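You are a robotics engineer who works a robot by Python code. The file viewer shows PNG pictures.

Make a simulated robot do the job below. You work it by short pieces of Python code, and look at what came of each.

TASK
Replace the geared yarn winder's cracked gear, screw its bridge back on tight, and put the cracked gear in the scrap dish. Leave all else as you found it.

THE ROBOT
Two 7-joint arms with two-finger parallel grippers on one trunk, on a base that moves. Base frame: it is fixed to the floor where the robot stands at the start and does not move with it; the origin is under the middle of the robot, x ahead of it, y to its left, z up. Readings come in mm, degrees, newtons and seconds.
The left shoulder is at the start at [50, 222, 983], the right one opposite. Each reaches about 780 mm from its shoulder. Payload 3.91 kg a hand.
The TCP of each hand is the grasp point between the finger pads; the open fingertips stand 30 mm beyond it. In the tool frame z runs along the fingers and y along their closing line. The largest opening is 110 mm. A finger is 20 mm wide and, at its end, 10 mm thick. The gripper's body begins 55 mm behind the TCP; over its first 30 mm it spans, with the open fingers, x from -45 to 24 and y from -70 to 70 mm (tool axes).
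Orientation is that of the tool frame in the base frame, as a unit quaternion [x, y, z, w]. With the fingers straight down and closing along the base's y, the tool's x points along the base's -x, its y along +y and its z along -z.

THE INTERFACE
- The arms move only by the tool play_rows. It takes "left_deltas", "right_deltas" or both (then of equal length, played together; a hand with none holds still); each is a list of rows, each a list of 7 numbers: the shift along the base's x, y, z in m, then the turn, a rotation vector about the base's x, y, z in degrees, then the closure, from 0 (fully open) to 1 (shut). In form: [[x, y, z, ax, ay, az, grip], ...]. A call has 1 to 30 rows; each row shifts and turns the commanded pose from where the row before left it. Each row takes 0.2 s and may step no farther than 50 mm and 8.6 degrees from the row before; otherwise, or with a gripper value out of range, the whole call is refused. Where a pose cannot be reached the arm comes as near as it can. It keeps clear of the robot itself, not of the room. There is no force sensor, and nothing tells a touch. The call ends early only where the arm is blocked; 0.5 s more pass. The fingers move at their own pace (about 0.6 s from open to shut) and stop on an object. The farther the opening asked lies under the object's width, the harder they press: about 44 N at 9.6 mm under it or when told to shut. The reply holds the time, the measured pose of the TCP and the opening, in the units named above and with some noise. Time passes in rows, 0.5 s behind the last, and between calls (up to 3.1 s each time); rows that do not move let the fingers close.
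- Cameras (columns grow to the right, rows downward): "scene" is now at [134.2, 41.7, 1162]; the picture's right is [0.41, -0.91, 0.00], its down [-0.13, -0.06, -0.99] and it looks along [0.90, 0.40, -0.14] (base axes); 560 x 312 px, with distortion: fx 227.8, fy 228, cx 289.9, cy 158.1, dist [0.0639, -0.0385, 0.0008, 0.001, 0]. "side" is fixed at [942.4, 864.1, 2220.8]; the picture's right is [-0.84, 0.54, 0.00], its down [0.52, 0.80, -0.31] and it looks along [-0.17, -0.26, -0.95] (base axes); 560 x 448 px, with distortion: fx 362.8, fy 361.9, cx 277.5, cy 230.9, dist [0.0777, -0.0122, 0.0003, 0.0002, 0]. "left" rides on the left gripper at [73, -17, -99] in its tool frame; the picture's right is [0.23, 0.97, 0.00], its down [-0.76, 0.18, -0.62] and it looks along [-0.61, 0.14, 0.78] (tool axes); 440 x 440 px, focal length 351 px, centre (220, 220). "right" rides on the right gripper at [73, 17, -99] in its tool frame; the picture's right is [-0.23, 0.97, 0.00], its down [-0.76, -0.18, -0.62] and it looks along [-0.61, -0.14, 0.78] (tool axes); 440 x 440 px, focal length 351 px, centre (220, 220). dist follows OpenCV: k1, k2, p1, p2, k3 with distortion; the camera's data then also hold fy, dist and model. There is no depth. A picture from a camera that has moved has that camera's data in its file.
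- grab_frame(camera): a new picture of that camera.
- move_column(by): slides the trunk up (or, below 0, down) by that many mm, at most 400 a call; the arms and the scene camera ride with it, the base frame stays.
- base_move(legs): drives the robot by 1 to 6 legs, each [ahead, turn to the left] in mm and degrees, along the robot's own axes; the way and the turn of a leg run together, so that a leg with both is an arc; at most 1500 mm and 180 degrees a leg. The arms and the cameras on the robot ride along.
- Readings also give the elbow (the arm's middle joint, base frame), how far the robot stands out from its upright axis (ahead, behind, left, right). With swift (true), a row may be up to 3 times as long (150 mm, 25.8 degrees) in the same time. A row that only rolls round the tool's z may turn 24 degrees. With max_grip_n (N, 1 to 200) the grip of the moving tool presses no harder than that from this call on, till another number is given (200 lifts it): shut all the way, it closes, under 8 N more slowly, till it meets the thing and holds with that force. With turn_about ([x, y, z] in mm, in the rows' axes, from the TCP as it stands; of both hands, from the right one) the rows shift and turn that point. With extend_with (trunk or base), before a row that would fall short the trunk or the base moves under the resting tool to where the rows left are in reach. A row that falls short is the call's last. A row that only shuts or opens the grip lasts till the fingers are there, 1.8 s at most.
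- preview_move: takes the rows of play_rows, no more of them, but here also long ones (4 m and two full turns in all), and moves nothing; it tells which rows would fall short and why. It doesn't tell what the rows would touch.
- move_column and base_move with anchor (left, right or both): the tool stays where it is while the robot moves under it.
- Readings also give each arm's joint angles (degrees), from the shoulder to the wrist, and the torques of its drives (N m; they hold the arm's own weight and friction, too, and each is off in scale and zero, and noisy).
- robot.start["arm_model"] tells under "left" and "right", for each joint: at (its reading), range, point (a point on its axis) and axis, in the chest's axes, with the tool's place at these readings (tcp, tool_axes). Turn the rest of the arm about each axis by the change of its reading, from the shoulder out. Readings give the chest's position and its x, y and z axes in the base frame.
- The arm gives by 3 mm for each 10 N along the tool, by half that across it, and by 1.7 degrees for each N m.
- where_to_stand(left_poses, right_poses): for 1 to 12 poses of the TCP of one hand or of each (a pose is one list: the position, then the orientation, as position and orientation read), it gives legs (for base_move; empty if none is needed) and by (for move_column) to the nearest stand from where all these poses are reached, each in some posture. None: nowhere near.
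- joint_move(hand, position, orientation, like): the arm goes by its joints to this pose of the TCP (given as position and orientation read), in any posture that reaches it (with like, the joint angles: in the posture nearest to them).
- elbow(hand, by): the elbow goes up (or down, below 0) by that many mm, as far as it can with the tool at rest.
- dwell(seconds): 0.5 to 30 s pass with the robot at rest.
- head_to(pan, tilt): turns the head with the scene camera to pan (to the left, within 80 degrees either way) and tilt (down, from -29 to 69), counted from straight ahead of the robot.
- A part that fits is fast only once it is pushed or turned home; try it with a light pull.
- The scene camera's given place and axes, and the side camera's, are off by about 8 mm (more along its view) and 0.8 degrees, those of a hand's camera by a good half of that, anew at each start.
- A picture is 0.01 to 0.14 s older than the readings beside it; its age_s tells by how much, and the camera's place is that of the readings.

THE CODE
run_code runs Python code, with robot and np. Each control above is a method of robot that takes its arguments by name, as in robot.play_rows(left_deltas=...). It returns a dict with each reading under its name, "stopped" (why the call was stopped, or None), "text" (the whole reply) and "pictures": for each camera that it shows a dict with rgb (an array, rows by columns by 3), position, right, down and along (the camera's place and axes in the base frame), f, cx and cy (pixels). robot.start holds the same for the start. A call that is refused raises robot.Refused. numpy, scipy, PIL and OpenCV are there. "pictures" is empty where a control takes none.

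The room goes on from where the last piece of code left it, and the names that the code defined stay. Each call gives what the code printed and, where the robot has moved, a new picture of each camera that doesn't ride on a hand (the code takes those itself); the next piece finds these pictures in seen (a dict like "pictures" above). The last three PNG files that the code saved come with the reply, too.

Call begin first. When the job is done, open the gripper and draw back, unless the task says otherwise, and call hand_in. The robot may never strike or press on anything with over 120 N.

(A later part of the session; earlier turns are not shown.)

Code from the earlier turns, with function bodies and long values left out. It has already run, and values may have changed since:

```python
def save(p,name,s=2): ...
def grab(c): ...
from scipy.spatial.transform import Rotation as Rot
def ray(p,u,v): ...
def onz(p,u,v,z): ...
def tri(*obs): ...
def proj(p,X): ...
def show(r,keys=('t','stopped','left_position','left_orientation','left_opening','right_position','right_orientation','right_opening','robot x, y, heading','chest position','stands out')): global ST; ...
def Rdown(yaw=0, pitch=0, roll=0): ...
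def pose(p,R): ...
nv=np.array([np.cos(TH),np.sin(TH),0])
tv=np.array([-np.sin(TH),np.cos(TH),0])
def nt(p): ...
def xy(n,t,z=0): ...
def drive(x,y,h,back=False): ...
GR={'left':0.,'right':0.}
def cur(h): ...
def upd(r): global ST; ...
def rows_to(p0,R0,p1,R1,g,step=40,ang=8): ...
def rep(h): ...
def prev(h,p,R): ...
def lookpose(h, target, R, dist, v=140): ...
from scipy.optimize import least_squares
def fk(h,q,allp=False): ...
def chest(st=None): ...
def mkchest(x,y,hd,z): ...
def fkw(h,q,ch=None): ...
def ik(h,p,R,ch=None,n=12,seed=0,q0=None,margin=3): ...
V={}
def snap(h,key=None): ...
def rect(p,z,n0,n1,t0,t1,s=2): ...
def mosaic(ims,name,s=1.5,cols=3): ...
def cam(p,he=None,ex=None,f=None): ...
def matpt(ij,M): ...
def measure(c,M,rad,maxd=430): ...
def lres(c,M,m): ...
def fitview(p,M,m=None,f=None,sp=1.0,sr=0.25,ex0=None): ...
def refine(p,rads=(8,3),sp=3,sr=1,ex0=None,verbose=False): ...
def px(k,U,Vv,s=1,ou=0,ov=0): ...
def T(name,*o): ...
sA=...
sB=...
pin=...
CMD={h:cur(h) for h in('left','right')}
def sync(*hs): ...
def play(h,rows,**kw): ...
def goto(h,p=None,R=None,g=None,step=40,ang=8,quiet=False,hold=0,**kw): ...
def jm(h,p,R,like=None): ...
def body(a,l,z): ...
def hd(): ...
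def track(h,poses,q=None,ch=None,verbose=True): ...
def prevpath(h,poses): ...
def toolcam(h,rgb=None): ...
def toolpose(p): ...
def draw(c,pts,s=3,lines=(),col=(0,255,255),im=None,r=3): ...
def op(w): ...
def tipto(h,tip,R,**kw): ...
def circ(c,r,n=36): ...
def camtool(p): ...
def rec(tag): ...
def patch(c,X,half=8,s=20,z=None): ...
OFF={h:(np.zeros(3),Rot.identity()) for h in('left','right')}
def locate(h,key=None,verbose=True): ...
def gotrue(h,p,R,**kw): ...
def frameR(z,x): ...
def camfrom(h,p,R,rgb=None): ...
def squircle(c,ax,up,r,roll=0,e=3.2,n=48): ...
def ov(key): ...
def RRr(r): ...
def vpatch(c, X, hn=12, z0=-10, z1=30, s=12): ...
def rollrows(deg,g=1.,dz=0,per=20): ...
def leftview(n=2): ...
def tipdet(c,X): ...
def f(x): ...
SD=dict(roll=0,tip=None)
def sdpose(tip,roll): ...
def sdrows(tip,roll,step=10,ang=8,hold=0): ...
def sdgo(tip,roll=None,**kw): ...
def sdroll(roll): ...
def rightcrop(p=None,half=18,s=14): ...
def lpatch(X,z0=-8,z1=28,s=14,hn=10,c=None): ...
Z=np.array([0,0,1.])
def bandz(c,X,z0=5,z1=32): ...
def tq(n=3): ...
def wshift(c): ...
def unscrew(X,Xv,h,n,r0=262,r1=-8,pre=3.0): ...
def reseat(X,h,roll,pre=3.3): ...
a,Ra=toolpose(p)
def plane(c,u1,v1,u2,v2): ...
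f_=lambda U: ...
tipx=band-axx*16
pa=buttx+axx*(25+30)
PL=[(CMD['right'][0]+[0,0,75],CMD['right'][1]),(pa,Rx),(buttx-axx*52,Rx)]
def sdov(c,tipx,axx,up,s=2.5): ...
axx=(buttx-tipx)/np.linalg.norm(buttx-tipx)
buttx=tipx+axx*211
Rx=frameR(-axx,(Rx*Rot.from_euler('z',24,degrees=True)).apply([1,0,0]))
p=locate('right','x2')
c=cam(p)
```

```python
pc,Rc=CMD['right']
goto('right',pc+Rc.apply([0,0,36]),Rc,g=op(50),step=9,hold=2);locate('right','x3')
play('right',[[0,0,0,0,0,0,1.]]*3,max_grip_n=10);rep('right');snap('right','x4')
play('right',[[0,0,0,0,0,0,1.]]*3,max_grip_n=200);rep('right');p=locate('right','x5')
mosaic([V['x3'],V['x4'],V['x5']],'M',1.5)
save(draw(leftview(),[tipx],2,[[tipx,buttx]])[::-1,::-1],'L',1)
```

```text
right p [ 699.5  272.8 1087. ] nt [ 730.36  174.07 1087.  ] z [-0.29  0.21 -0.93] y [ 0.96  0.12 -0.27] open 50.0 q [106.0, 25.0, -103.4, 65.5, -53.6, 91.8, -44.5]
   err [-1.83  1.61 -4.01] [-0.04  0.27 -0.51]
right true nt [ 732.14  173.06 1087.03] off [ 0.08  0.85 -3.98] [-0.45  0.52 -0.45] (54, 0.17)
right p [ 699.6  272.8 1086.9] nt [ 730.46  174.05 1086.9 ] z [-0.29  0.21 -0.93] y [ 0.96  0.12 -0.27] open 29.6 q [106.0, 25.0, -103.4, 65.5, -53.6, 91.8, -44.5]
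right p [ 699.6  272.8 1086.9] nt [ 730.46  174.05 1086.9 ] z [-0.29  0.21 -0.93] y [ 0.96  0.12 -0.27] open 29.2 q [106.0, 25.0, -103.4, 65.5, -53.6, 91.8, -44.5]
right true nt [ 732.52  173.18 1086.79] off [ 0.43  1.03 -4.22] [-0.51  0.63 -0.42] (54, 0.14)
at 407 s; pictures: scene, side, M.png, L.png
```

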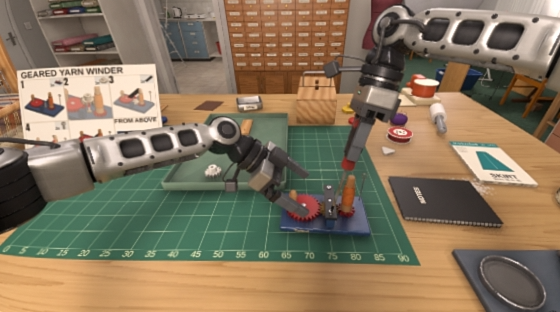

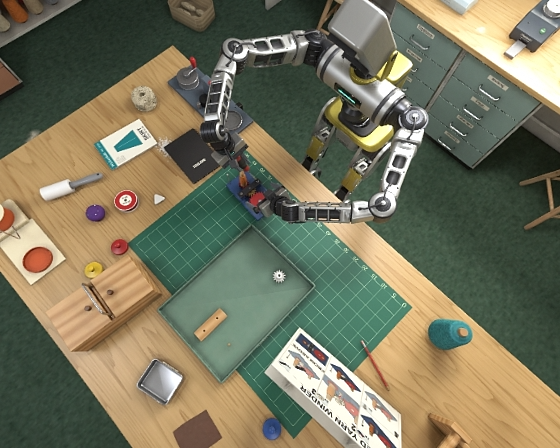

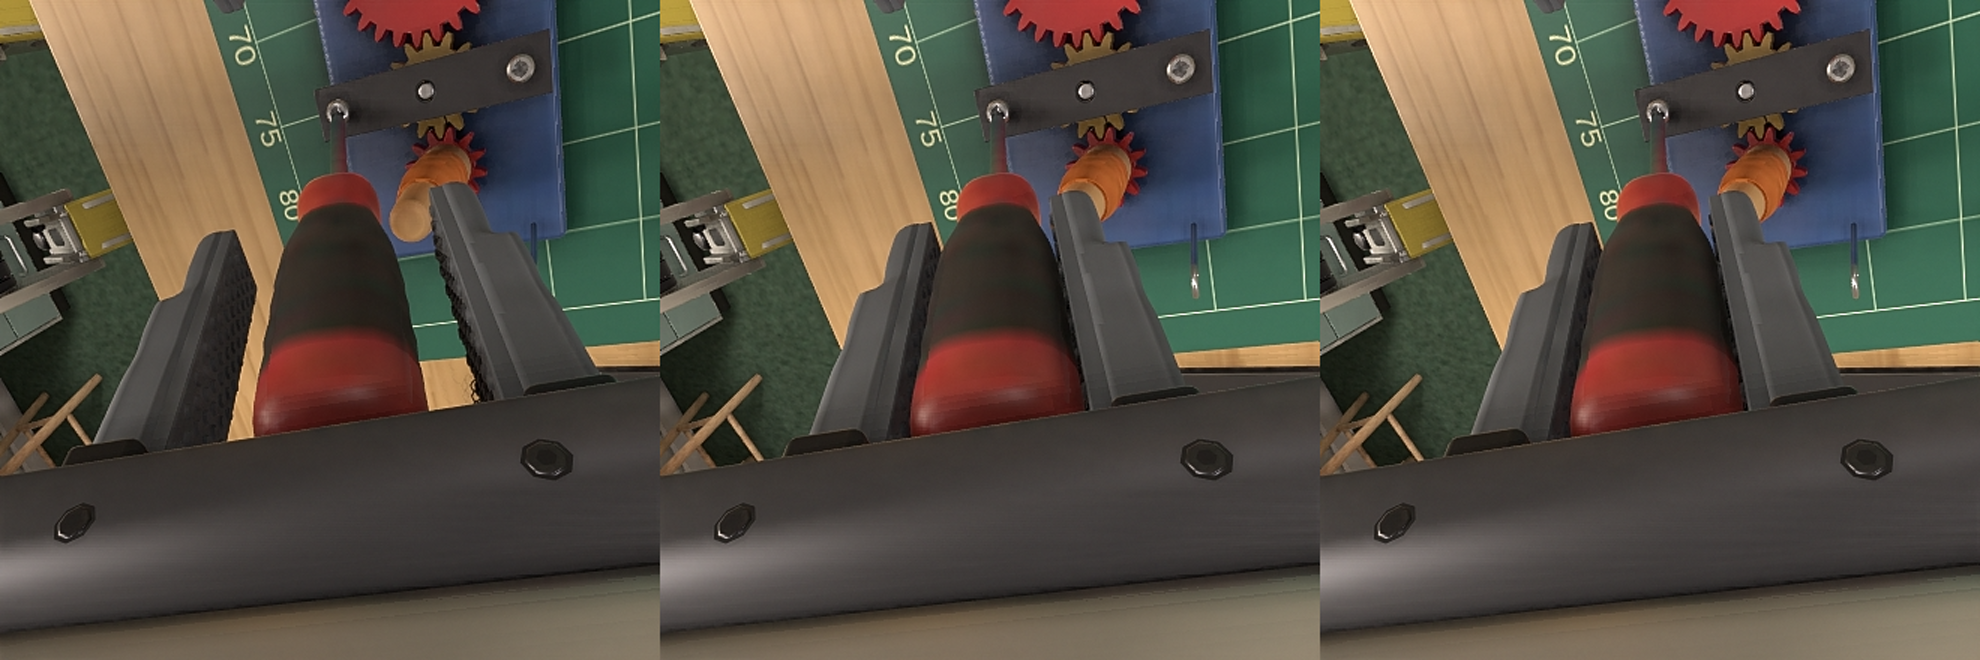

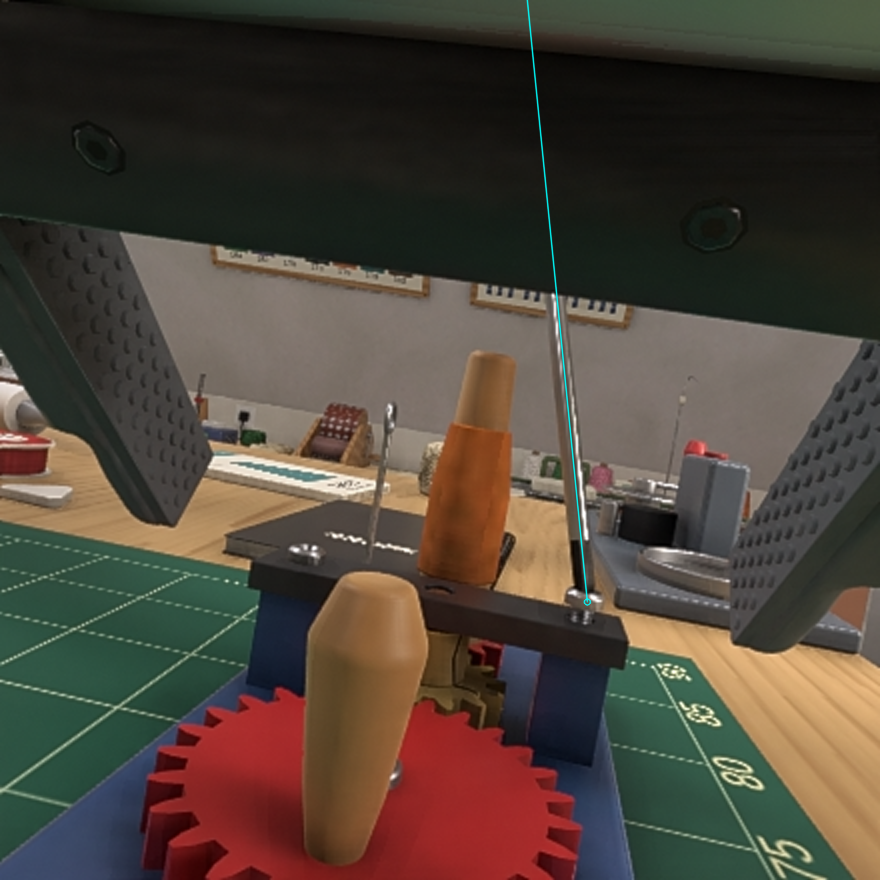

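```python
a,Ra=V['x5']['true'];tipnow=np.array([sA[0],sA[1],tipx[2]-0.5]);TIP=Ra.inv().apply(tipnow-a);print(TIP)
zt=Ra.apply([0,0,1]);rv=np.cross(zt,[0,0,-1.]);rv=rv/np.linalg.norm(rv)*np.arcsin(np.linalg.norm(rv))
pc,Rc=CMD['right'];piv=pc+Rc.apply(TIP);rows=[];n=14;p0_,R0_=pc,Rc
for i in range(1,n+1):
    R=Rot.from_rotvec(rv*i/n)*Rc;p=piv-R.apply(TIP)+Z*0.5*i/n
    rows.append([*map(float,(p-p0_)/1000),*map(float,(R*R0_.inv()).as_rotvec(degrees=True)),1.]);p0_,R0_=p,R
play('right',rows);rep('right');ims=[lpatch(sA,z1=36,s=10)]
for dz in(3,5,12):
    goto('right',CMD['right'][0]+Z*dz,step=1.5,hold=2,quiet=True);ims.append(lpatch(sA,z1=36,s=10))
save(np.hstack(ims),'M',1.3);p=locate('right','x6');save(p,'R',2)
```

```text
[ -3.6   -0.58 159.96]
right p [ 651.7  302.5 1097. ] nt [ 687.09  210.06 1097.  ] z [ 0.01  0.01 -1.  ] y [1.   0.1  0.01] open 29.1 q [115.9, 22.2, -107.3, 86.8, -66.0, 84.5, -24.1]
right true nt [ 687.11  209.46 1116.81] off [-2.1  -0.97 -4.26] [-0.08  0.07 -0.28] (66, 0.1)
at 414 s; pictures: scene, side, M.png, R.png
```

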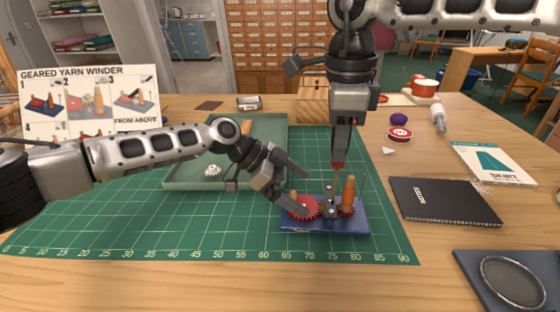

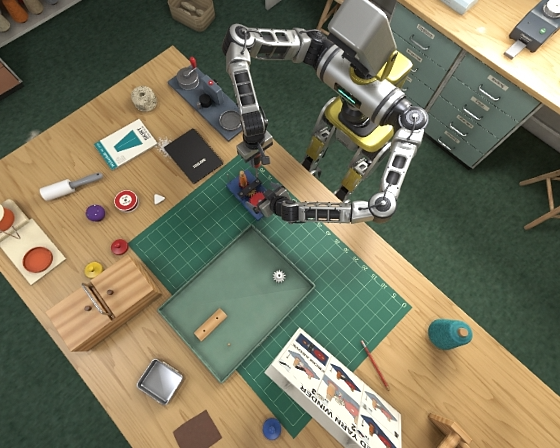

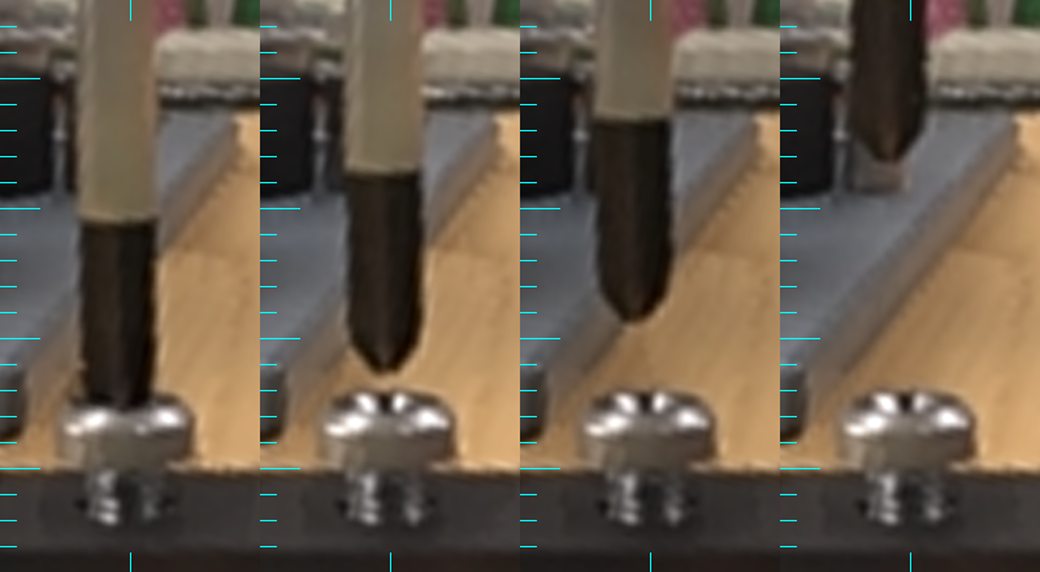

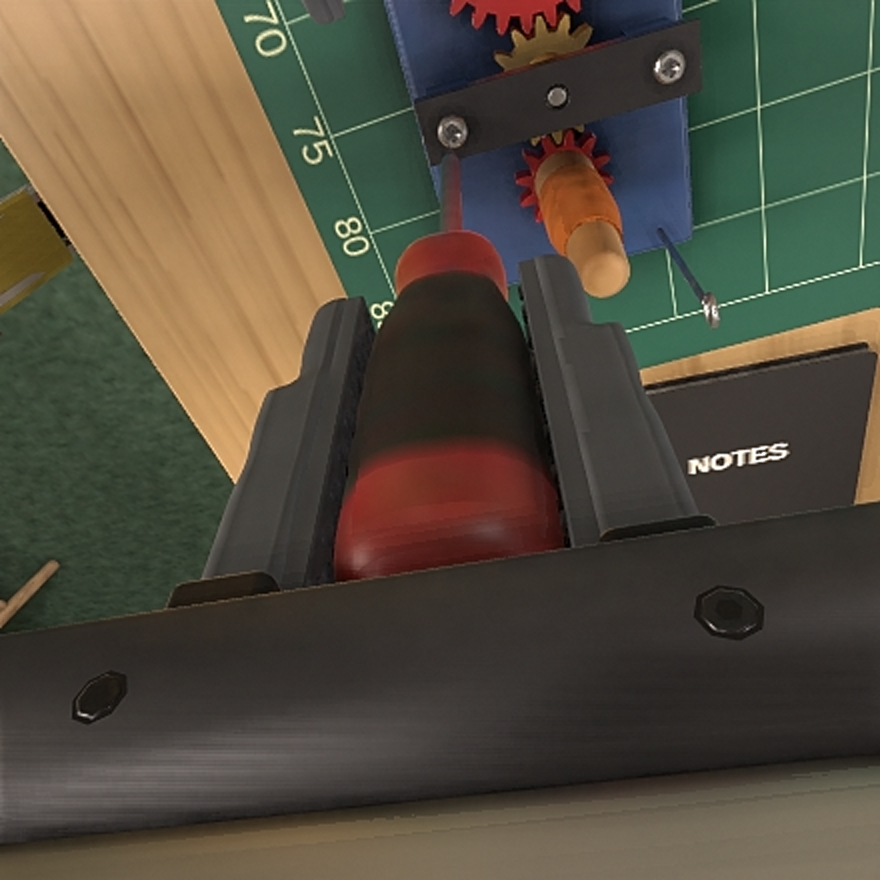

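```python
def rollnow():
    x=CMD['right'][1].apply([1,0,0]);return (8+180-np.degrees(np.arctan2(x[1],x[0])))
print(rollnow())
goto('right',sA+Z*(160+45+4),Rdown(8,0,90),hold=1);SD['roll']=90
cal=[]
for r in(0,90,180,270,180,90,0):
    sdroll(r);play('right',[[0,0,0,0,0,0,1.]]*2)
    p=locate('right');cal.append((r,p,leftview(),CMD['right']))
save(np.hstack([vpatch(c[2],sA+[0,0,45],10,-8,42,12) for c in cal]),'M',1)
obs=[tipdet(c[2],sA+[0,0,45]) for c in cal]
for (ro,p,lv,cm),o in zip(cal,obs): print(ro,nt(o)-nt(sA))
s=least_squares(f,[0,0,160.]);TIP=s.x;print(TIP,s.fun*.55)
```

```text
92.15402196365358
right p [ 651.8  300.  1139.1] nt [ 686.85  207.57 1139.1 ] z [-0.01  0.   -1.  ] y [ 0.99  0.13 -0.01] open 29.1 q [118.8, 21.9, -104.4, 83.3, -63.0, 90.4, -27.8]
   err [-2.33 -0.25 -4.7 ] [ 0.14  0.33 -0.46]
right true nt [ 688.42  208.89 1140.93] off [-0.95  1.28 -2.87] [ 0.07  0.26 -0.45] (79, 0.11)
right true nt [ 686.74  207.06 1140.16] off [-2.36 -0.77 -3.64] [ 0.26 -0.1  -0.06] (70, 0.11)
right true nt [ 688.76  207.5  1139.97] off [-0.42 -0.05 -3.83] [-0.09  0.25 -0.27] (71, 0.09)
right true nt [ 686.05  206.15 1140.49] off [-2.92 -1.77 -3.31] [ 0.24 -0.27 -0.09] (81, 0.14)
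right true nt [ 688.99  207.05 1141.19] off [-0.13 -0.47 -2.61] [-0.09  0.18 -0.45] (70, 0.08)
right true nt [ 686.52  206.11 1139.4 ] off [-2.46 -1.73 -4.4 ] [ 0.15 -0.36 -0.19] (73, 0.1)
right true nt [ 687.57  208.07 1140.76] off [-1.68  0.35 -3.04] [ 0.01 -0.09 -0.4 ] (78, 0.09)
0 [ 0.54  0.   46.75]
90 [-2.39  0.   46.83]
180 [-5.41  0.   45.83]
270 [-2.57  0.   46.75]
180 [-4.96  0.   46.92]
90 [-1.95 -0.   45.92]
0 [ 0.72  0.   46.92]
[ -3.18  -0.43 159.06] [ 1.06  0.49  0.24 -0.49  1.03  0.47  0.5  -0.04  1.03  0.61  0.33 -0.28  1.1   0.17]
at 429 s; pictures: scene, side, M.png
```

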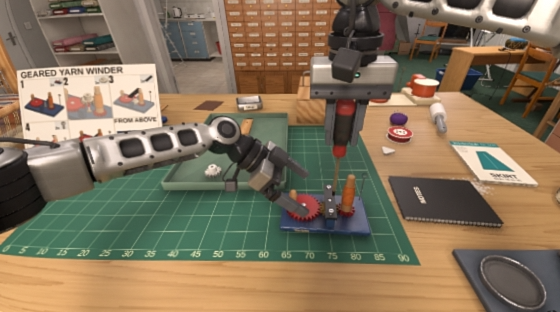

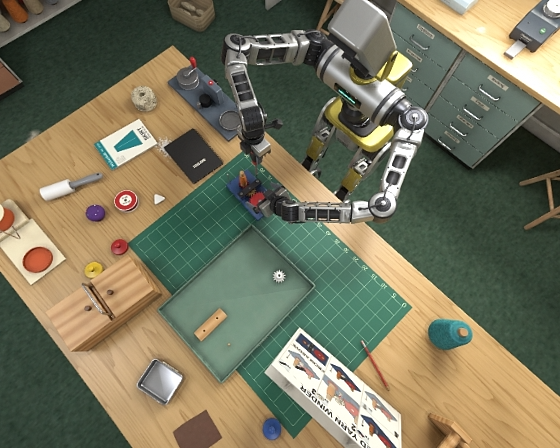

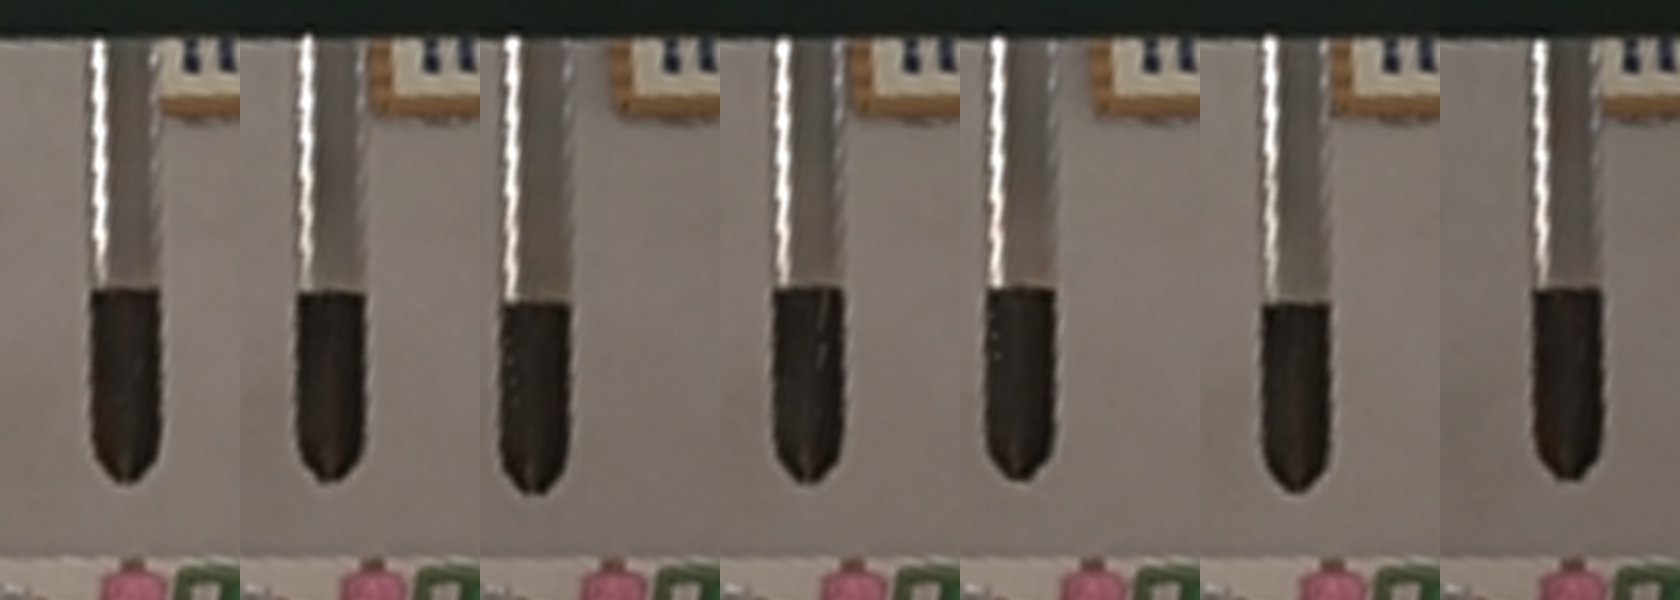

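```python
TIPc=np.array([-2.9,0.2,159.1]);SOFF=-1.6*nv-0.5*tv-3.3*Z
def inhand(p=None):
    p=p or snap('right');im=p['rgb'].astype(float);ch=(im[...,0]-im[...,1])/(im[...,0]+im[...,1]+20)
    out=[]
    for u0,u1,v0,v1 in((220,232,124,160),(218,234,195,250)):
        col=ch[v0:v1,u0:u1].mean(1);mid=(np.percentile(col,92)+np.percentile(col,8))/2;s=np.sign(col-mid);i=np.where(s[1:]!=s[:-1])[0]
        i=i[np.argmax(abs(col[i+1]-col[i]))];out.append(round(float(v0+i+(mid-col[i])/(col[i+1]-col[i])),1))
    return out+[ST['right_opening']]
print([inhand(c[1]) for c in cal],inhand(V['x6']))
sdgo(sA+Z*30);sdroll(262);sdgo(sB+Z*30,step=20);sdgo(sB+Z*2,step=5,hold=2)
p=locate('right');a,Ra=p['true'];print(nt(a+Ra.apply(TIP))-nt(sB),ST['right_joint angles'],ST['right_joint torques'])
c=leftview();print(bandz(c,sB),inhand(p))
save(np.hstack([lpatch(sB,c=c),rightcrop(p)]),'M',1)
```

```text
[[136.2, 219.8, 29.1], [136.0, 220.0, 29.1], [136.0, 220.0, 29.1], [136.2, 219.6, 29.1], [136.0, 219.9, 29.1], [136.0, 219.9, 29.1], [136.2, 219.9, 29.1]] [136.0, 220.1, 29.1]
right true nt [ 770.14  205.64 1095.67] off [-2.06 -0.34 -3.5 ] [ 0.26 -0.11 -0.18] (154, 0.2)
[0.51 1.48 1.85] [117.9, 9.2, -124.7, 59.5, -51.1, 81.5, 124.4] [22.67, 2.43, 3.58, -3.18, 0.07, 0.02, 0.08]
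(np.float64(1.0), np.float64(-0.4)) [135.8, 220.0, 29.1]
at 436 s; pictures: scene, side, M.png
```

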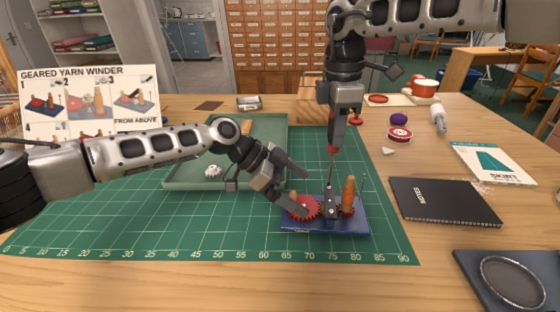

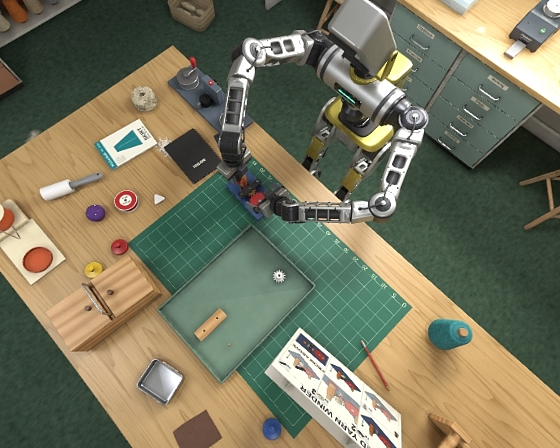

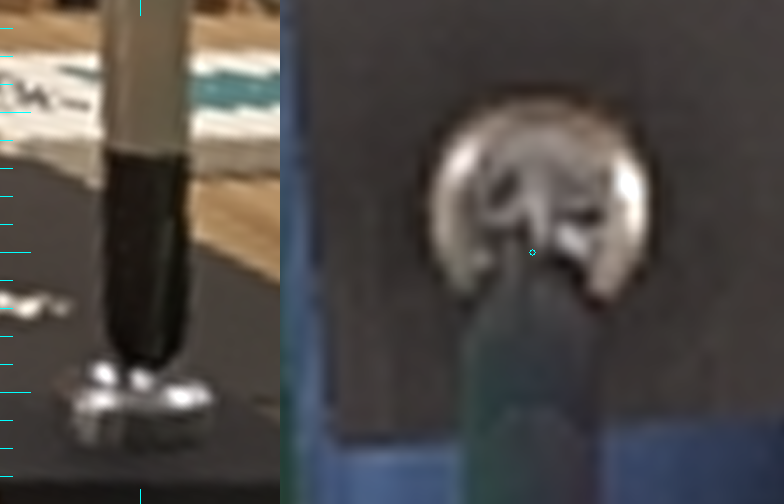

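```python
B_=sB-1.4*tv-0.4*nv
sdgo(B_+Z*2,266,hold=2);ims=[rightcrop()]
for dz in(-1,-3.5,-5.5):
    sdgo(B_+Z*dz,step=1,hold=1);print(dz,bandz(leftview(),sB),inhand(),ST['right_joint torques'])
ims.append(lpatch(sB))
for r in(263,260,257,254,250,240,220,176,131,86,41,-4):
    sdgo(B_+Z*-5.5,r,hold=0);c=leftview(1);print(r,bandz(c,sB),wshift(c),inhand(),ST['right_joint torques'])
ims+=[lpatch(sB),rightcrop()];save(np.hstack(ims),'M',1)
```

```text
-1 (np.float64(-1.83), np.float64(-1.4)) [135.9, 219.9, 29.1] [21.49, 1.3, 3.14, -3.22, 0.07, 0.02, 0.09]
-3.5 (np.float64(-2.67), np.float64(-1.1)) [135.9, 219.8, 29.1] [19.71, 2.1, 2.55, -2.5, 0.02, -0.17, 0.09]
-5.5 (np.float64(-2.92), np.float64(-1.0)) [135.8, 219.8, 29.1] [16.9, 1.63, 2.04, -1.81, 0.11, -0.16, 0.09]
263 (np.float64(-2.75), np.float64(-1.1)) [(0.5, 0.0), (0.5, 0.0)] [135.8, 219.9, 29.1] [16.14, 1.6, 2.36, -2.11, 0.1, -0.04, 0.08]
260 (np.float64(-2.58), np.float64(-1.0)) [(0.25, 0.0), (0.25, 0.0)] [135.8, 220.0, 29.1] [16.79, 1.7, 2.42, -2.09, 0.0, -0.05, 0.06]
257 (np.float64(-2.92), np.float64(-1.0)) [(0.75, 0.0), (0.5, 0.0)] [135.9, 220.0, 29.2] [17.67, 1.75, 2.3, -1.8, 0.01, -0.18, 0.05]
254 (np.float64(-2.92), np.float64(-1.0)) [(0.75, 0.0), (0.75, 0.0)] [135.8, 219.9, 29.2] [16.47, 0.69, 2.58, -2.21, 0.23, -0.1, 0.07]
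250 (np.float64(-2.92), np.float64(0.6)) [(0.5, 0.0), (0.5, 0.0)] [135.9, 219.9, 29.2] [17.37, 0.92, 2.64, -1.76, 0.28, -0.34, 0.13]
240 (np.float64(-2.92), np.float64(0.8)) [(1.0, 0.0), (1.0, 0.0)] [135.9, 219.9, 29.1] [15.7, 0.45, 2.49, -1.75, 0.39, -0.46, 0.06]
220 (np.float64(-2.92), np.float64(0.5)) [(0.75, 0.0), (0.75, 0.0)] [135.9, 219.9, 29.1] [17.58, 1.9, 2.18, -1.8, 0.09, -0.29, 0.09]
176 (np.float64(-2.75), np.float64(-0.4)) [(1.0, 0.0), (1.0, 0.0)] [135.9, 219.9, 29.2] [15.6, 1.43, 2.32, -1.28, -0.04, -0.13, 0.07]
131 (np.float64(-2.75), np.float64(0.5)) [(1.0, 0.0), (0.75, 0.0)] [135.9, 219.9, 29.2] [17.17, 1.55, 2.97, -1.75, 0.01, -0.06, 0.05]
86 (np.float64(-2.58), np.float64(-0.9)) [(1.0, 0.0), (1.0, 0.0)] [135.9, 219.9, 29.2] [16.5, 1.28, 1.94, -1.03, 0.06, 0.13, 0.05]
41 (np.float64(-2.5), np.float64(0.4)) [(1.0, 0.0), (1.0, 0.0)] [136.0, 219.9, 29.2] [17.21, 1.54, 3.13, -1.44, 0.01, -0.09, 0.02]
-4 (np.float64(-2.25), np.float64(-1.1)) [(0.75, 0.0), (0.75, 0.0)] [136.1, 219.9, 29.2] [17.27, 0.29, 2.84, -1.15, 0.19, -0.08, 0.05]
at 452 s; pictures: scene, side, M.png
```

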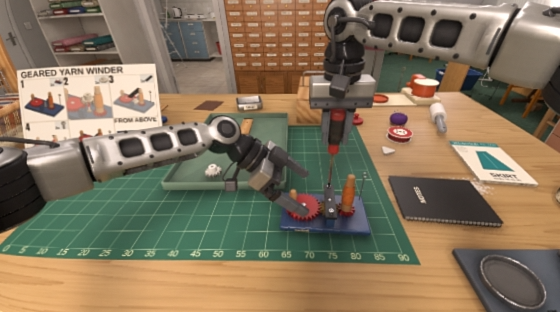

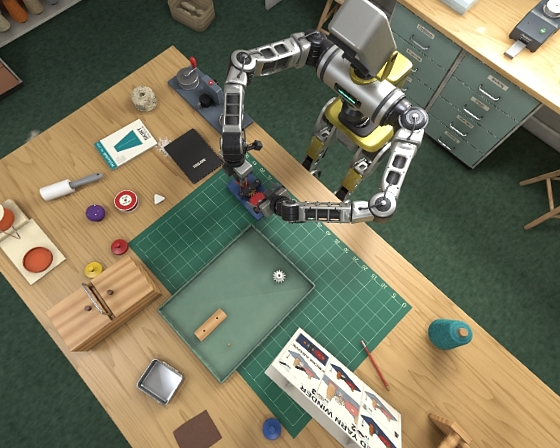

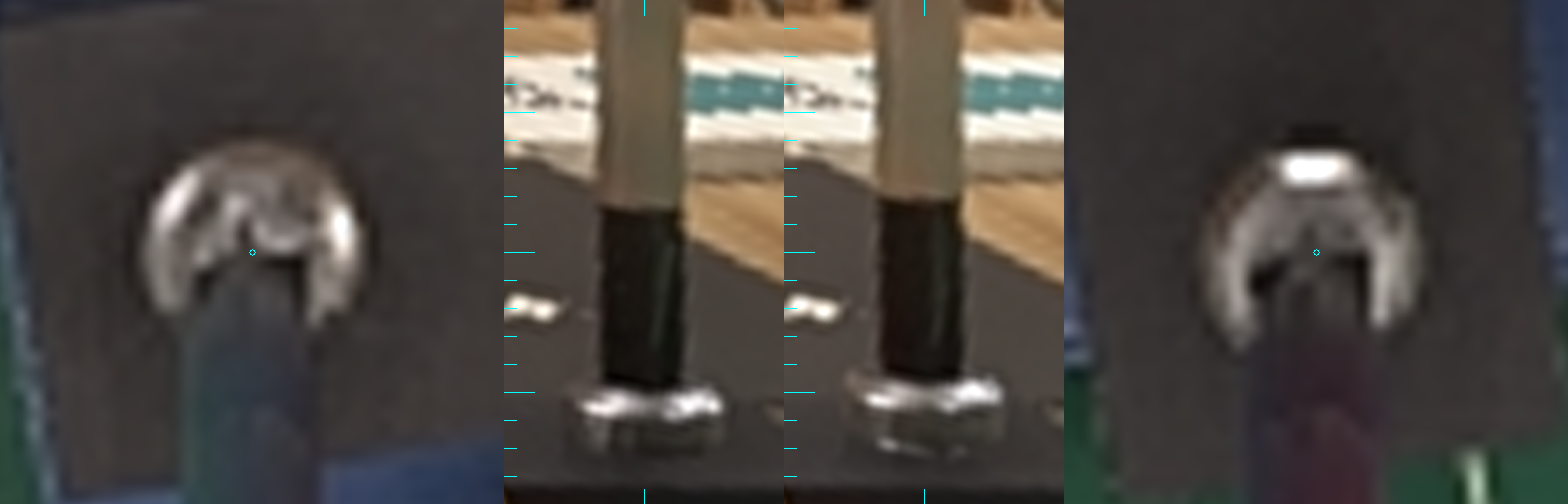

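```python
IH=inhand()
def gripok():
    v=inhand();ok=abs(v[0]-IH[0])<1.5 and abs(v[1]-IH[1])<2.5 and abs(v[2]-IH[2])<0.5
    if not ok: print('GRIP SHIFT',v,IH)
    return ok,v
def reseat(X,Xv,h,roll,pre):
    global SOFF
    sdgo(X+Z*(h+6),step=3,hold=1)
    sdroll(roll);sdgo(X+Z*(h+2.5),step=3,hold=2);c=leftview(1);b=bandz(c,Xv+Z*h)
    e=b[0]-2.5
    if abs(e)<2.5: SOFF=SOFF+Z*e*0.7
    else: print('odd height',b)
    sdgo(X+Z*(h-2.85-pre),step=1.5,hold=1)
    return c,e
def strokes(X,Xv,h,n,r0,r1,pre=2.5,seg=3,sgn=1):
    ims=[]
    for i in range(n):
        cu,e=reseat(X,Xv,h,r0,pre);b0=bandz(leftview(),Xv+Z*h);hs=[round(float(b0[0]+2.85+h),2)];ims.append(lpatch(Xv,z1=36,s=10,c=cu))
        if abs(b0[0]+2.85)>0.9: print('not seated',b0);ims+=[lpatch(Xv,z1=36,s=10)];break
        ok=True;tqs=[]
        for k in range(1,seg+1):
            sdgo(X+Z*(h+sgn*0.75*k/seg-2.85-pre),r0+(r1-r0)*k/seg);c=leftview(1);b1=bandz(c,Xv+Z*h);hs.append(round(float(b1[0]+2.85+h),2))
            ok,v=gripok();tqs.append(ST['right_joint torques'][6])
            if not ok: break
        print('zerr',round(e,2),'h',hs,wshift(c),v,tqs,ST['right_joint torques'][0])
        h=hs[-1];ims.append(lpatch(Xv,z1=36,s=10,c=c))
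        if not ok: break
        if sgn*(hs[-1]-hs[0])<0.3: print('no travel');break
    save(np.hstack(ims),'M',1);return h
hB=strokes(B_,sB,0.65,3,266,-4)
```

```text
zerr -1.17 h [0.92, 1.0, 1.0, 1.42] [(1.0, 0.0), (1.0, 0.0)] [136.0, 219.9, 29.2] [0.09, 0.03, 0.06] 15.73
zerr -1.08 h [1.77, 1.69, 2.1, 2.19] [(0.5, 0.0), (0.25, 0.0)] [136.1, 219.9, 29.2] [0.06, 0.06, 0.05] 16.96
zerr -0.58 h [2.29, 2.62, 2.79, 2.79] [(1.0, 0.0), (1.0, 0.0)] [136.0, 219.9, 29.2] [0.04, 0.05, 0.04] 16.99
at 497 s; pictures: scene, side, M.png
```

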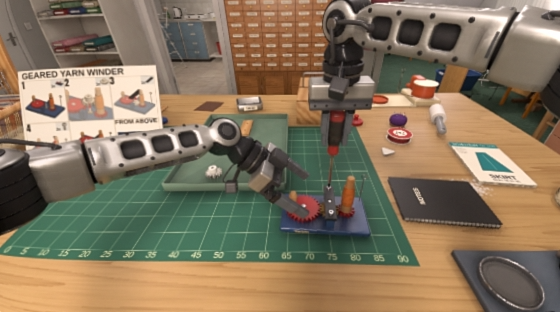

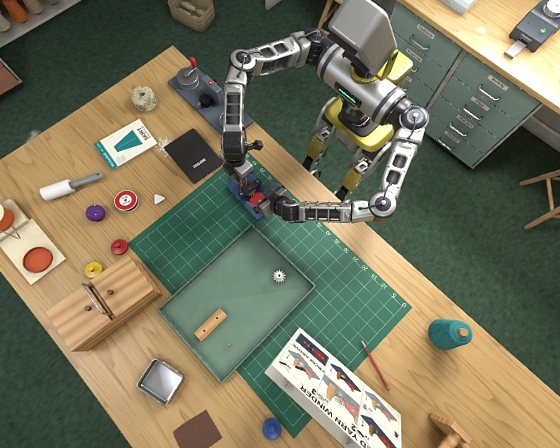

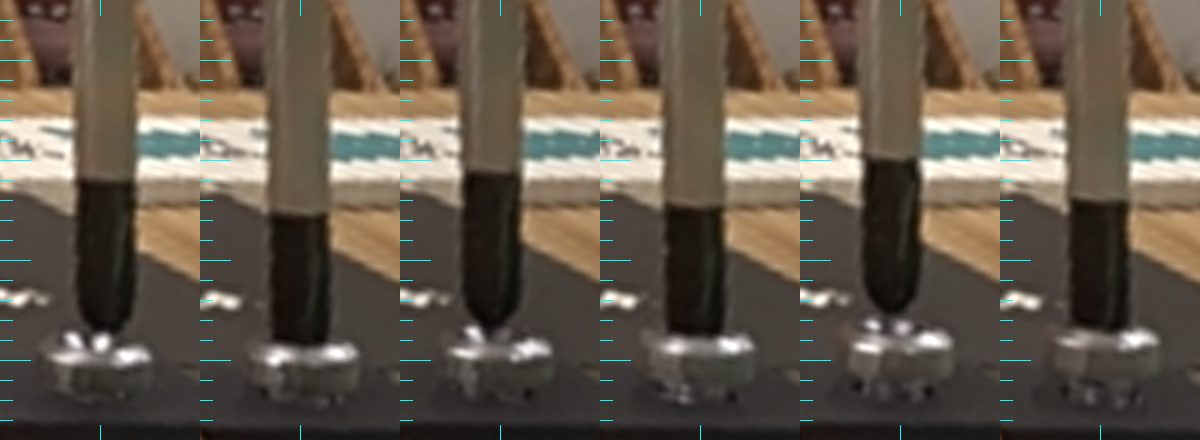

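```python
def play(h,rows,**kw):
    r=None;rows=[list(w) for w in rows];acc=np.zeros(3);done=np.zeros(3)
    for w in rows:
        acc+=w[:3];q=np.round(acc-done,4);done+=q;w[:3]=[float(x) for x in q]
    for i in range(0,len(rows),30):
        ch=rows[i:i+30]
        r=upd(robot.play_rows(**{h+'_deltas':ch},**kw))
        p,R=CMD[h]
        for w in ch: p=p+np.array(w[:3])*1000;R=Rot.from_rotvec(w[3:6],degrees=True)*R
        CMD[h]=(p,R);GR[h]=ch[-1][6]
        if r.get('stopped'): print(r['text'][-300:]);sync(h);raise RuntimeError('stopped')
    return r
hB=strokes(B_,sB,hB,2,266,-4,seg=6,pre=2.2)
```

```text
zerr -1.5 h [3.06, 3.14, 3.31, 3.22, 3.39, 3.64, 3.72] [(0.5, 0.0), (0.5, 0.0)] [135.9, 219.8, 29.2] [0.04, 0.05, 0.03, 0.03, 0.06, 0.11] 17.34
zerr -1.5 h [3.82, 3.99, 4.49, 3.99, 4.32, 4.07, 4.24] [(0.0, 0.0), (0.0, 0.0)] [135.9, 219.8, 29.2] [0.05, 0.03, 0.06, 0.05, 0.05, 0.07] 18.91
at 530 s; pictures: scene, side, M.png
```

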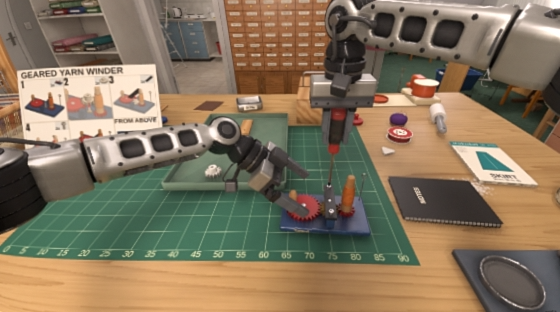

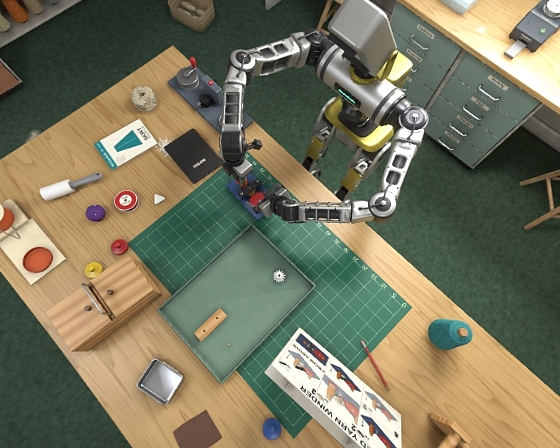

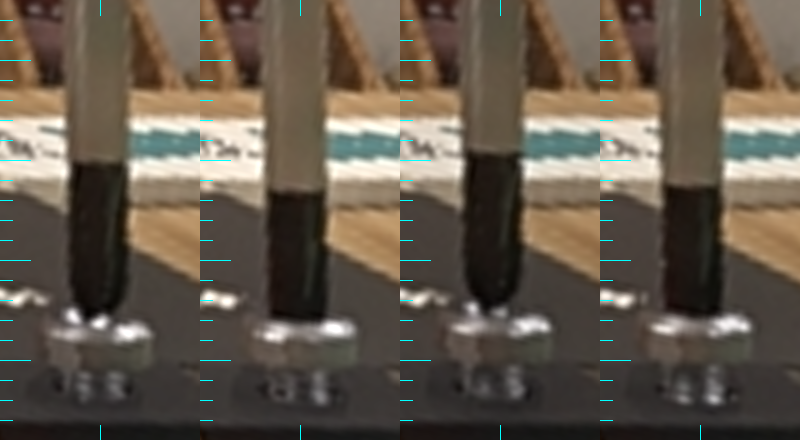

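```python
print(CMD['right'][0],cur('right')[0],SOFF,ST['chest position'])
hB=strokes(B_,sB,4.1,1,266,-4,seg=9,pre=1.8)
print(CMD['right'][0],cur('right')[0],SOFF,ST['chest position'])
sdgo(B_+Z*14,step=2,hold=2);print(bandz(leftview(),sB+Z*12),CMD['right'][0],cur('right')[0])
save(np.hstack([lpatch(sA),lpatch(sB)]),'M2',1)
```

```text
[ 732.64  310.37 1100.64] [ 732.6  310.4 1095.7] [-1.52 -0.72 -7.38] [178.6, 285.8, 1187.6]
zerr -0.08 h [4.28, 4.12, 4.28, 4.12, 3.95, 3.95, 4.12, 4.2, 4.53, 4.2] [(0.0, 0.0), (0.0, 0.0)] [135.9, 219.8, 29.2] [0.04, 0.08, 0.06, 0.05, 0.03, 0.11, 0.06, 0.12, 0.06] 20.04
no travel
[ 732.64  310.37 1101.54] [ 731.3  310.8 1096. ] [-1.52 -0.72 -7.44] [178.2, 284.7, 1185.3]
(np.float64(2.0), np.float64(-2.0)) [ 732.64  310.37 1115.34] [ 730.4  311.1 1108.3]
at 550 s; pictures: scene, side, M.png, M2.png
```

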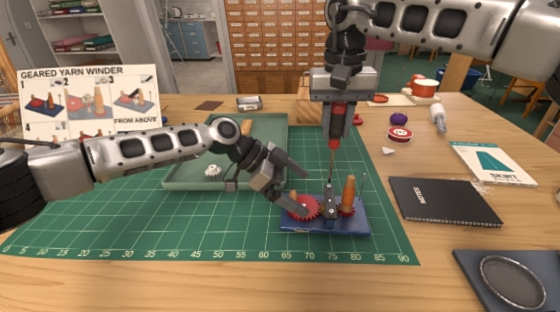

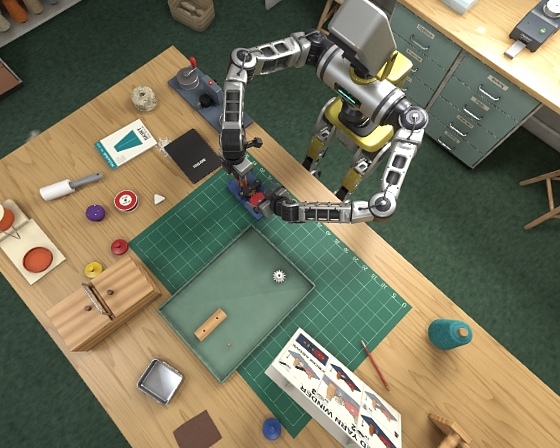

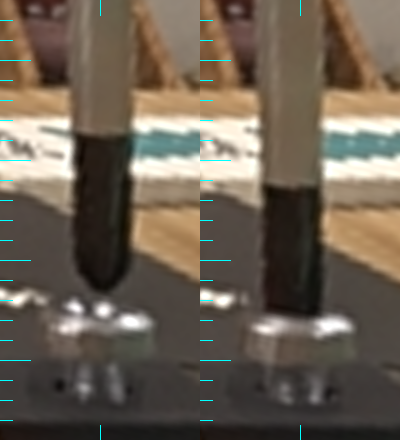

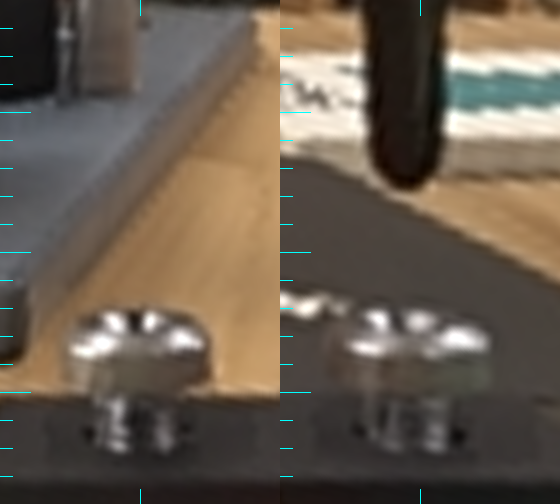

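```python
SD['roll']=-4
sdgo(sB+Z*90,step=20);sdroll(200);sdgo(xy(700,60,1020),step=30);rep('right')
tc=toolcam('left')
for U,Vv in[(222,354),(224,488),(1061,531),(1002,636)]:
    o,d=ray(tc,(U+.5)/3-.5,(Vv+.5)/3-.5);print('left finger corner',o+d*(30-o[2])/d[2])
tc=toolcam('right')
for U,Vv in[(262,505),(321,614),(1104,323),(1100,464)]:
    o,d=ray(tc,(U+.5)/3-.5,(Vv+.5)/3-.5);print('right finger corner',o+d*(30-o[2])/d[2])
RB=Rdown(-82,15,0)
goto('left',CMD['left'][0]+tv*10+Z*50,Rdown(-82,30,0),quiet=True)
goto('left',pin+Z*62-RB.apply([0,0,30])+tv*18,RB,hold=2);p=locate('left','g0');c=cam(p)
save(draw(c,[sA+Z*4,sB+Z*4,pin],3),'L',1)
im=patch(c,[pin[0],pin[1],930.8],60,8);save(im,'M',1)
```

```text
right p [ 687.8  156.3 1181.7] nt [ 702.75   60.28 1181.7 ] z [ 0.  0. -1.] y [-0.22 -0.98 -0.  ] open 29.1 q [132.4, 37.9, -119.5, 83.8, -58.0, 93.0, 62.1]
left finger corner [ 10.14 -56.94  30.  ]
left finger corner [ -9.19 -56.93  30.  ]
left finger corner [11.39 56.11 30.  ]
left finger corner [-7.56 56.16 30.  ]
right finger corner [  8.49 -57.48  30.  ]
right finger corner [-10.7  -57.09  30.  ]
right finger corner [10.32 55.6  30.  ]
right finger corner [-9.53 55.89 30.  ]
left p [ 687.6  330.8 1023.8] nt [ 726.54  233.15 1023.8 ] z [ 0.04 -0.25 -0.97] y [0.99 0.14 0.  ] open 110.0 q [102.2, 3.9, -105.8, 64.6, 116.6, -70.1, -37.8]
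   err [-3.02 -0.94  1.54] [ 0.11 -0.15  0.12]
left true nt [ 726.16  230.88 1023.66] off [-3.09 -3.22  1.42] [ 0.57 -0.37  0.35] (125, 0.13)
at 557 s; pictures: scene, side, L.png, M.png
```

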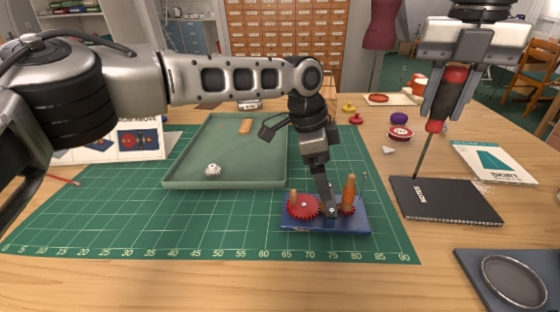

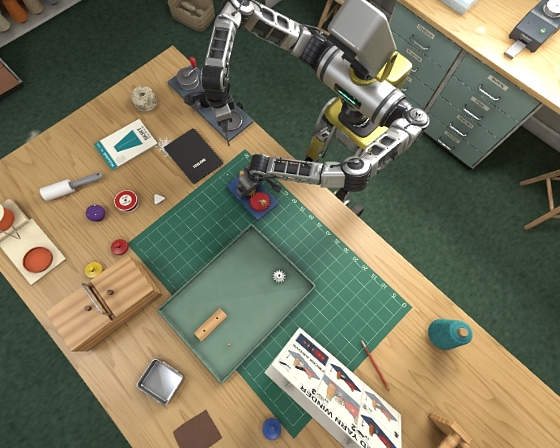

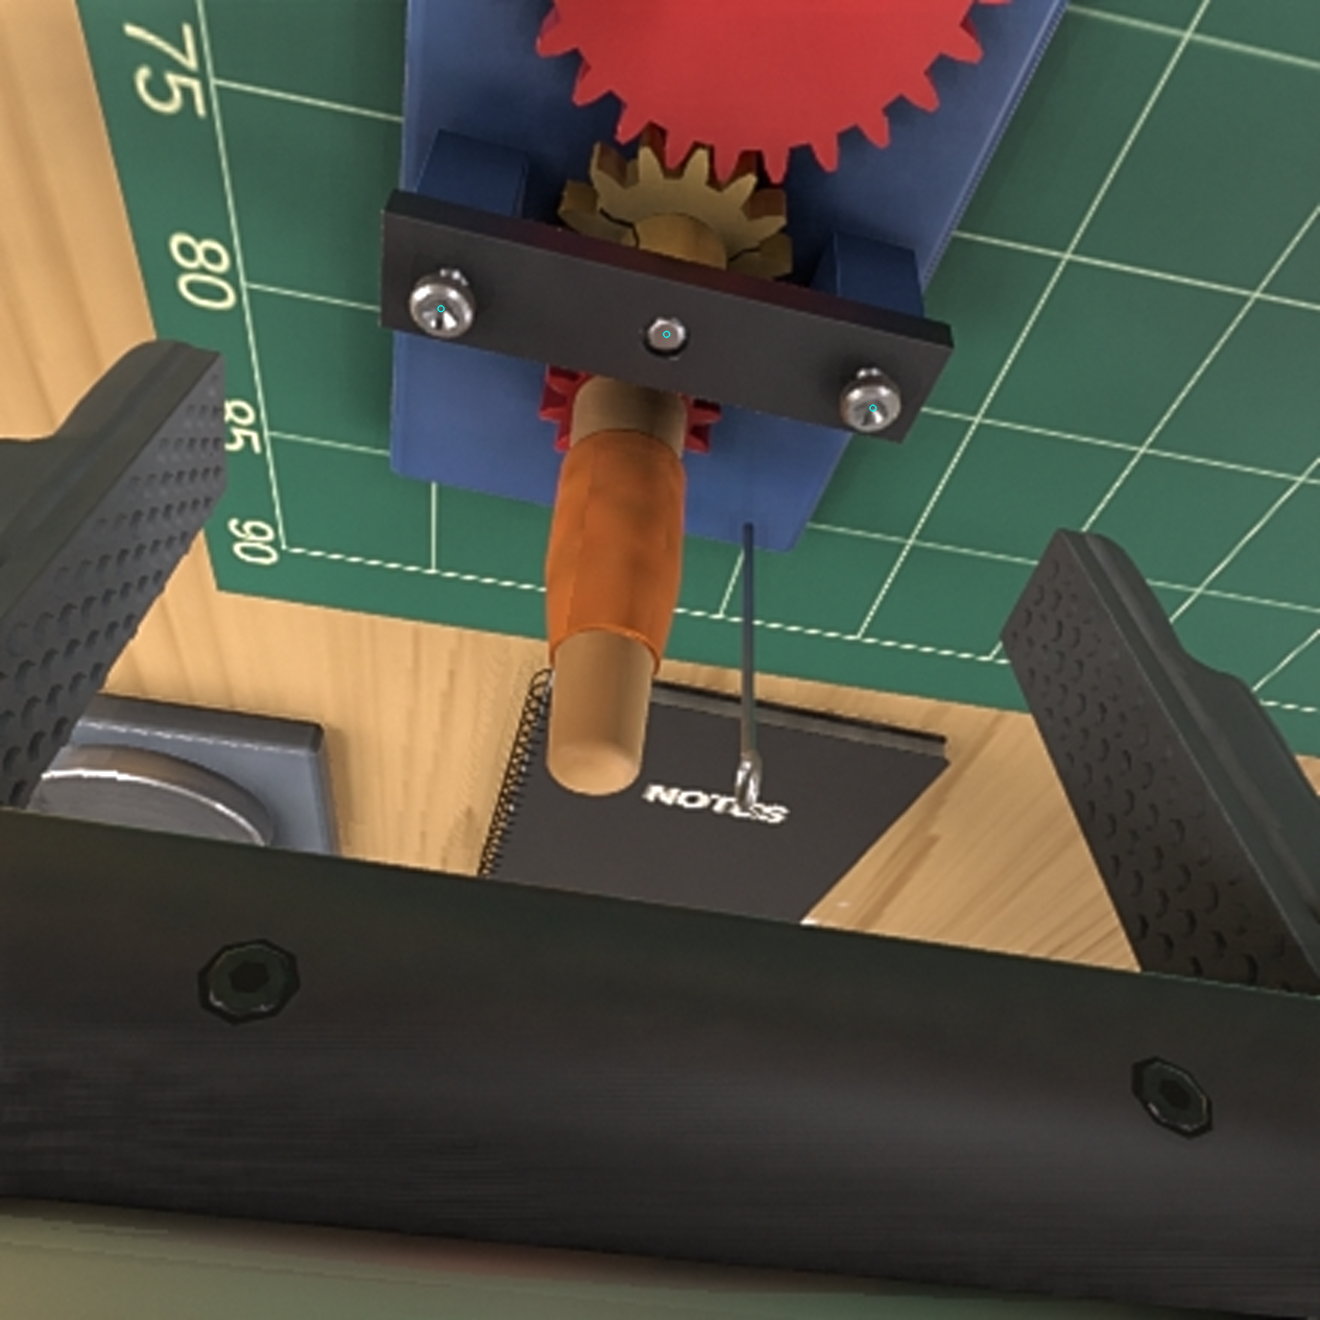

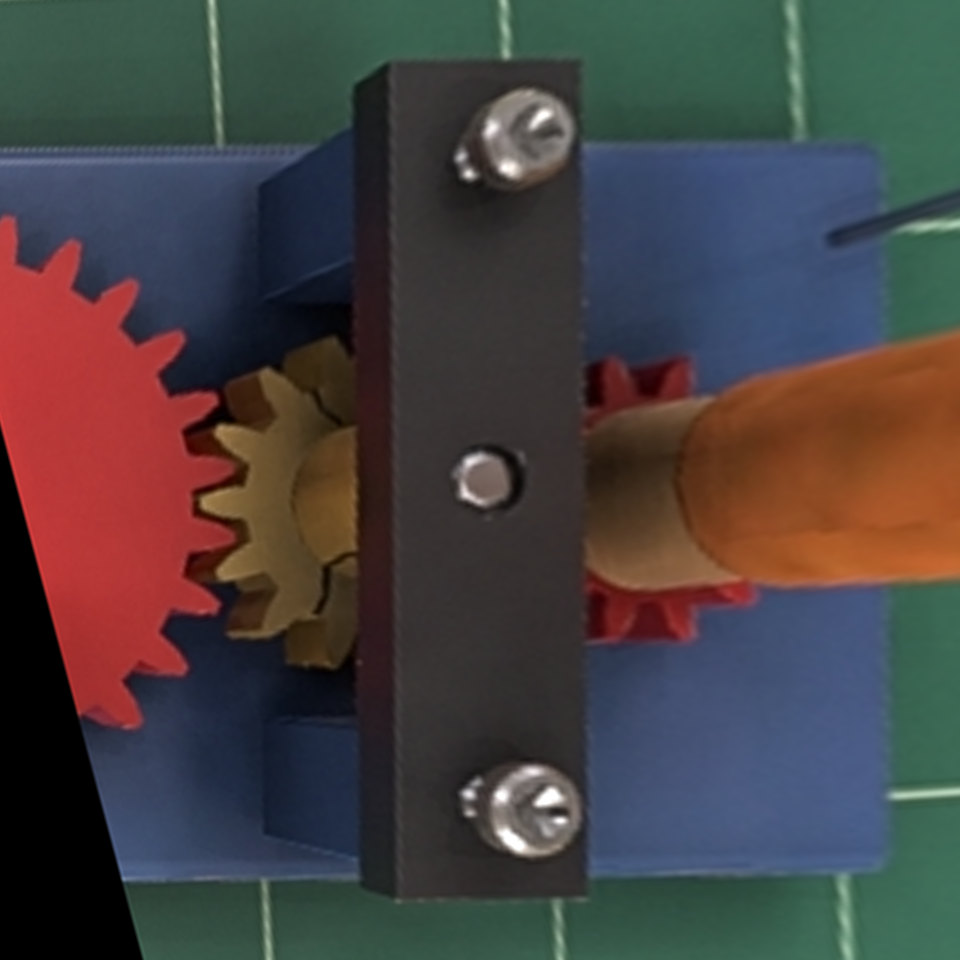

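```python
FC=np.array([1.2,-0.4,30.])   # fingertip centre in my model of the left tool
BR=np.array([pin[0],pin[1],930.8])-1.1*tv;BYAW=7.9+0.48
RB=Rdown(BYAW-90,15,0)
def ltip(tip,R,n=1,**kw):
    for i in range(n):
        gotrue('left',np.array(tip)-R.apply(FC),R,**dict(dict(hold=2),**kw));p=locate('left',verbose=False)
        a,Ra=p['true'];e=a+Ra.apply(FC)-tip;er=(Ra*R.inv()).as_rotvec(degrees=True);print('left tip err nt',nt(e),'rot',nt(er),p['nres'])
    return p
gb=BR-2.5*tv;gb[2]=918
p=ltip(gb+Z*20,RB,2,step=15)
def bridge_outline(B=BR,yaw=BYAW):
    e1=np.array([np.cos(np.radians(yaw)),np.sin(np.radians(yaw)),0]);e2=np.cross(Z,e1)
    return np.array([B+e1*a*52.5+e2*b*12 for a,b in[(1,1),(1,-1),(-1,-1),(-1,1),(1,1)]])
save(draw(cam(p),[],3,[bridge_outline()]),'L',1)
```

```text
left tip err nt [ 1.41  2.09 -2.11] rot [-0.2   0.19 -0.24] (79, 0.08)
left tip err nt [ 0.6  -0.61  0.97] rot [ 0.14 -0.08  0.19] (83, 0.07)
at 559 s; pictures: scene, side, L.png
```

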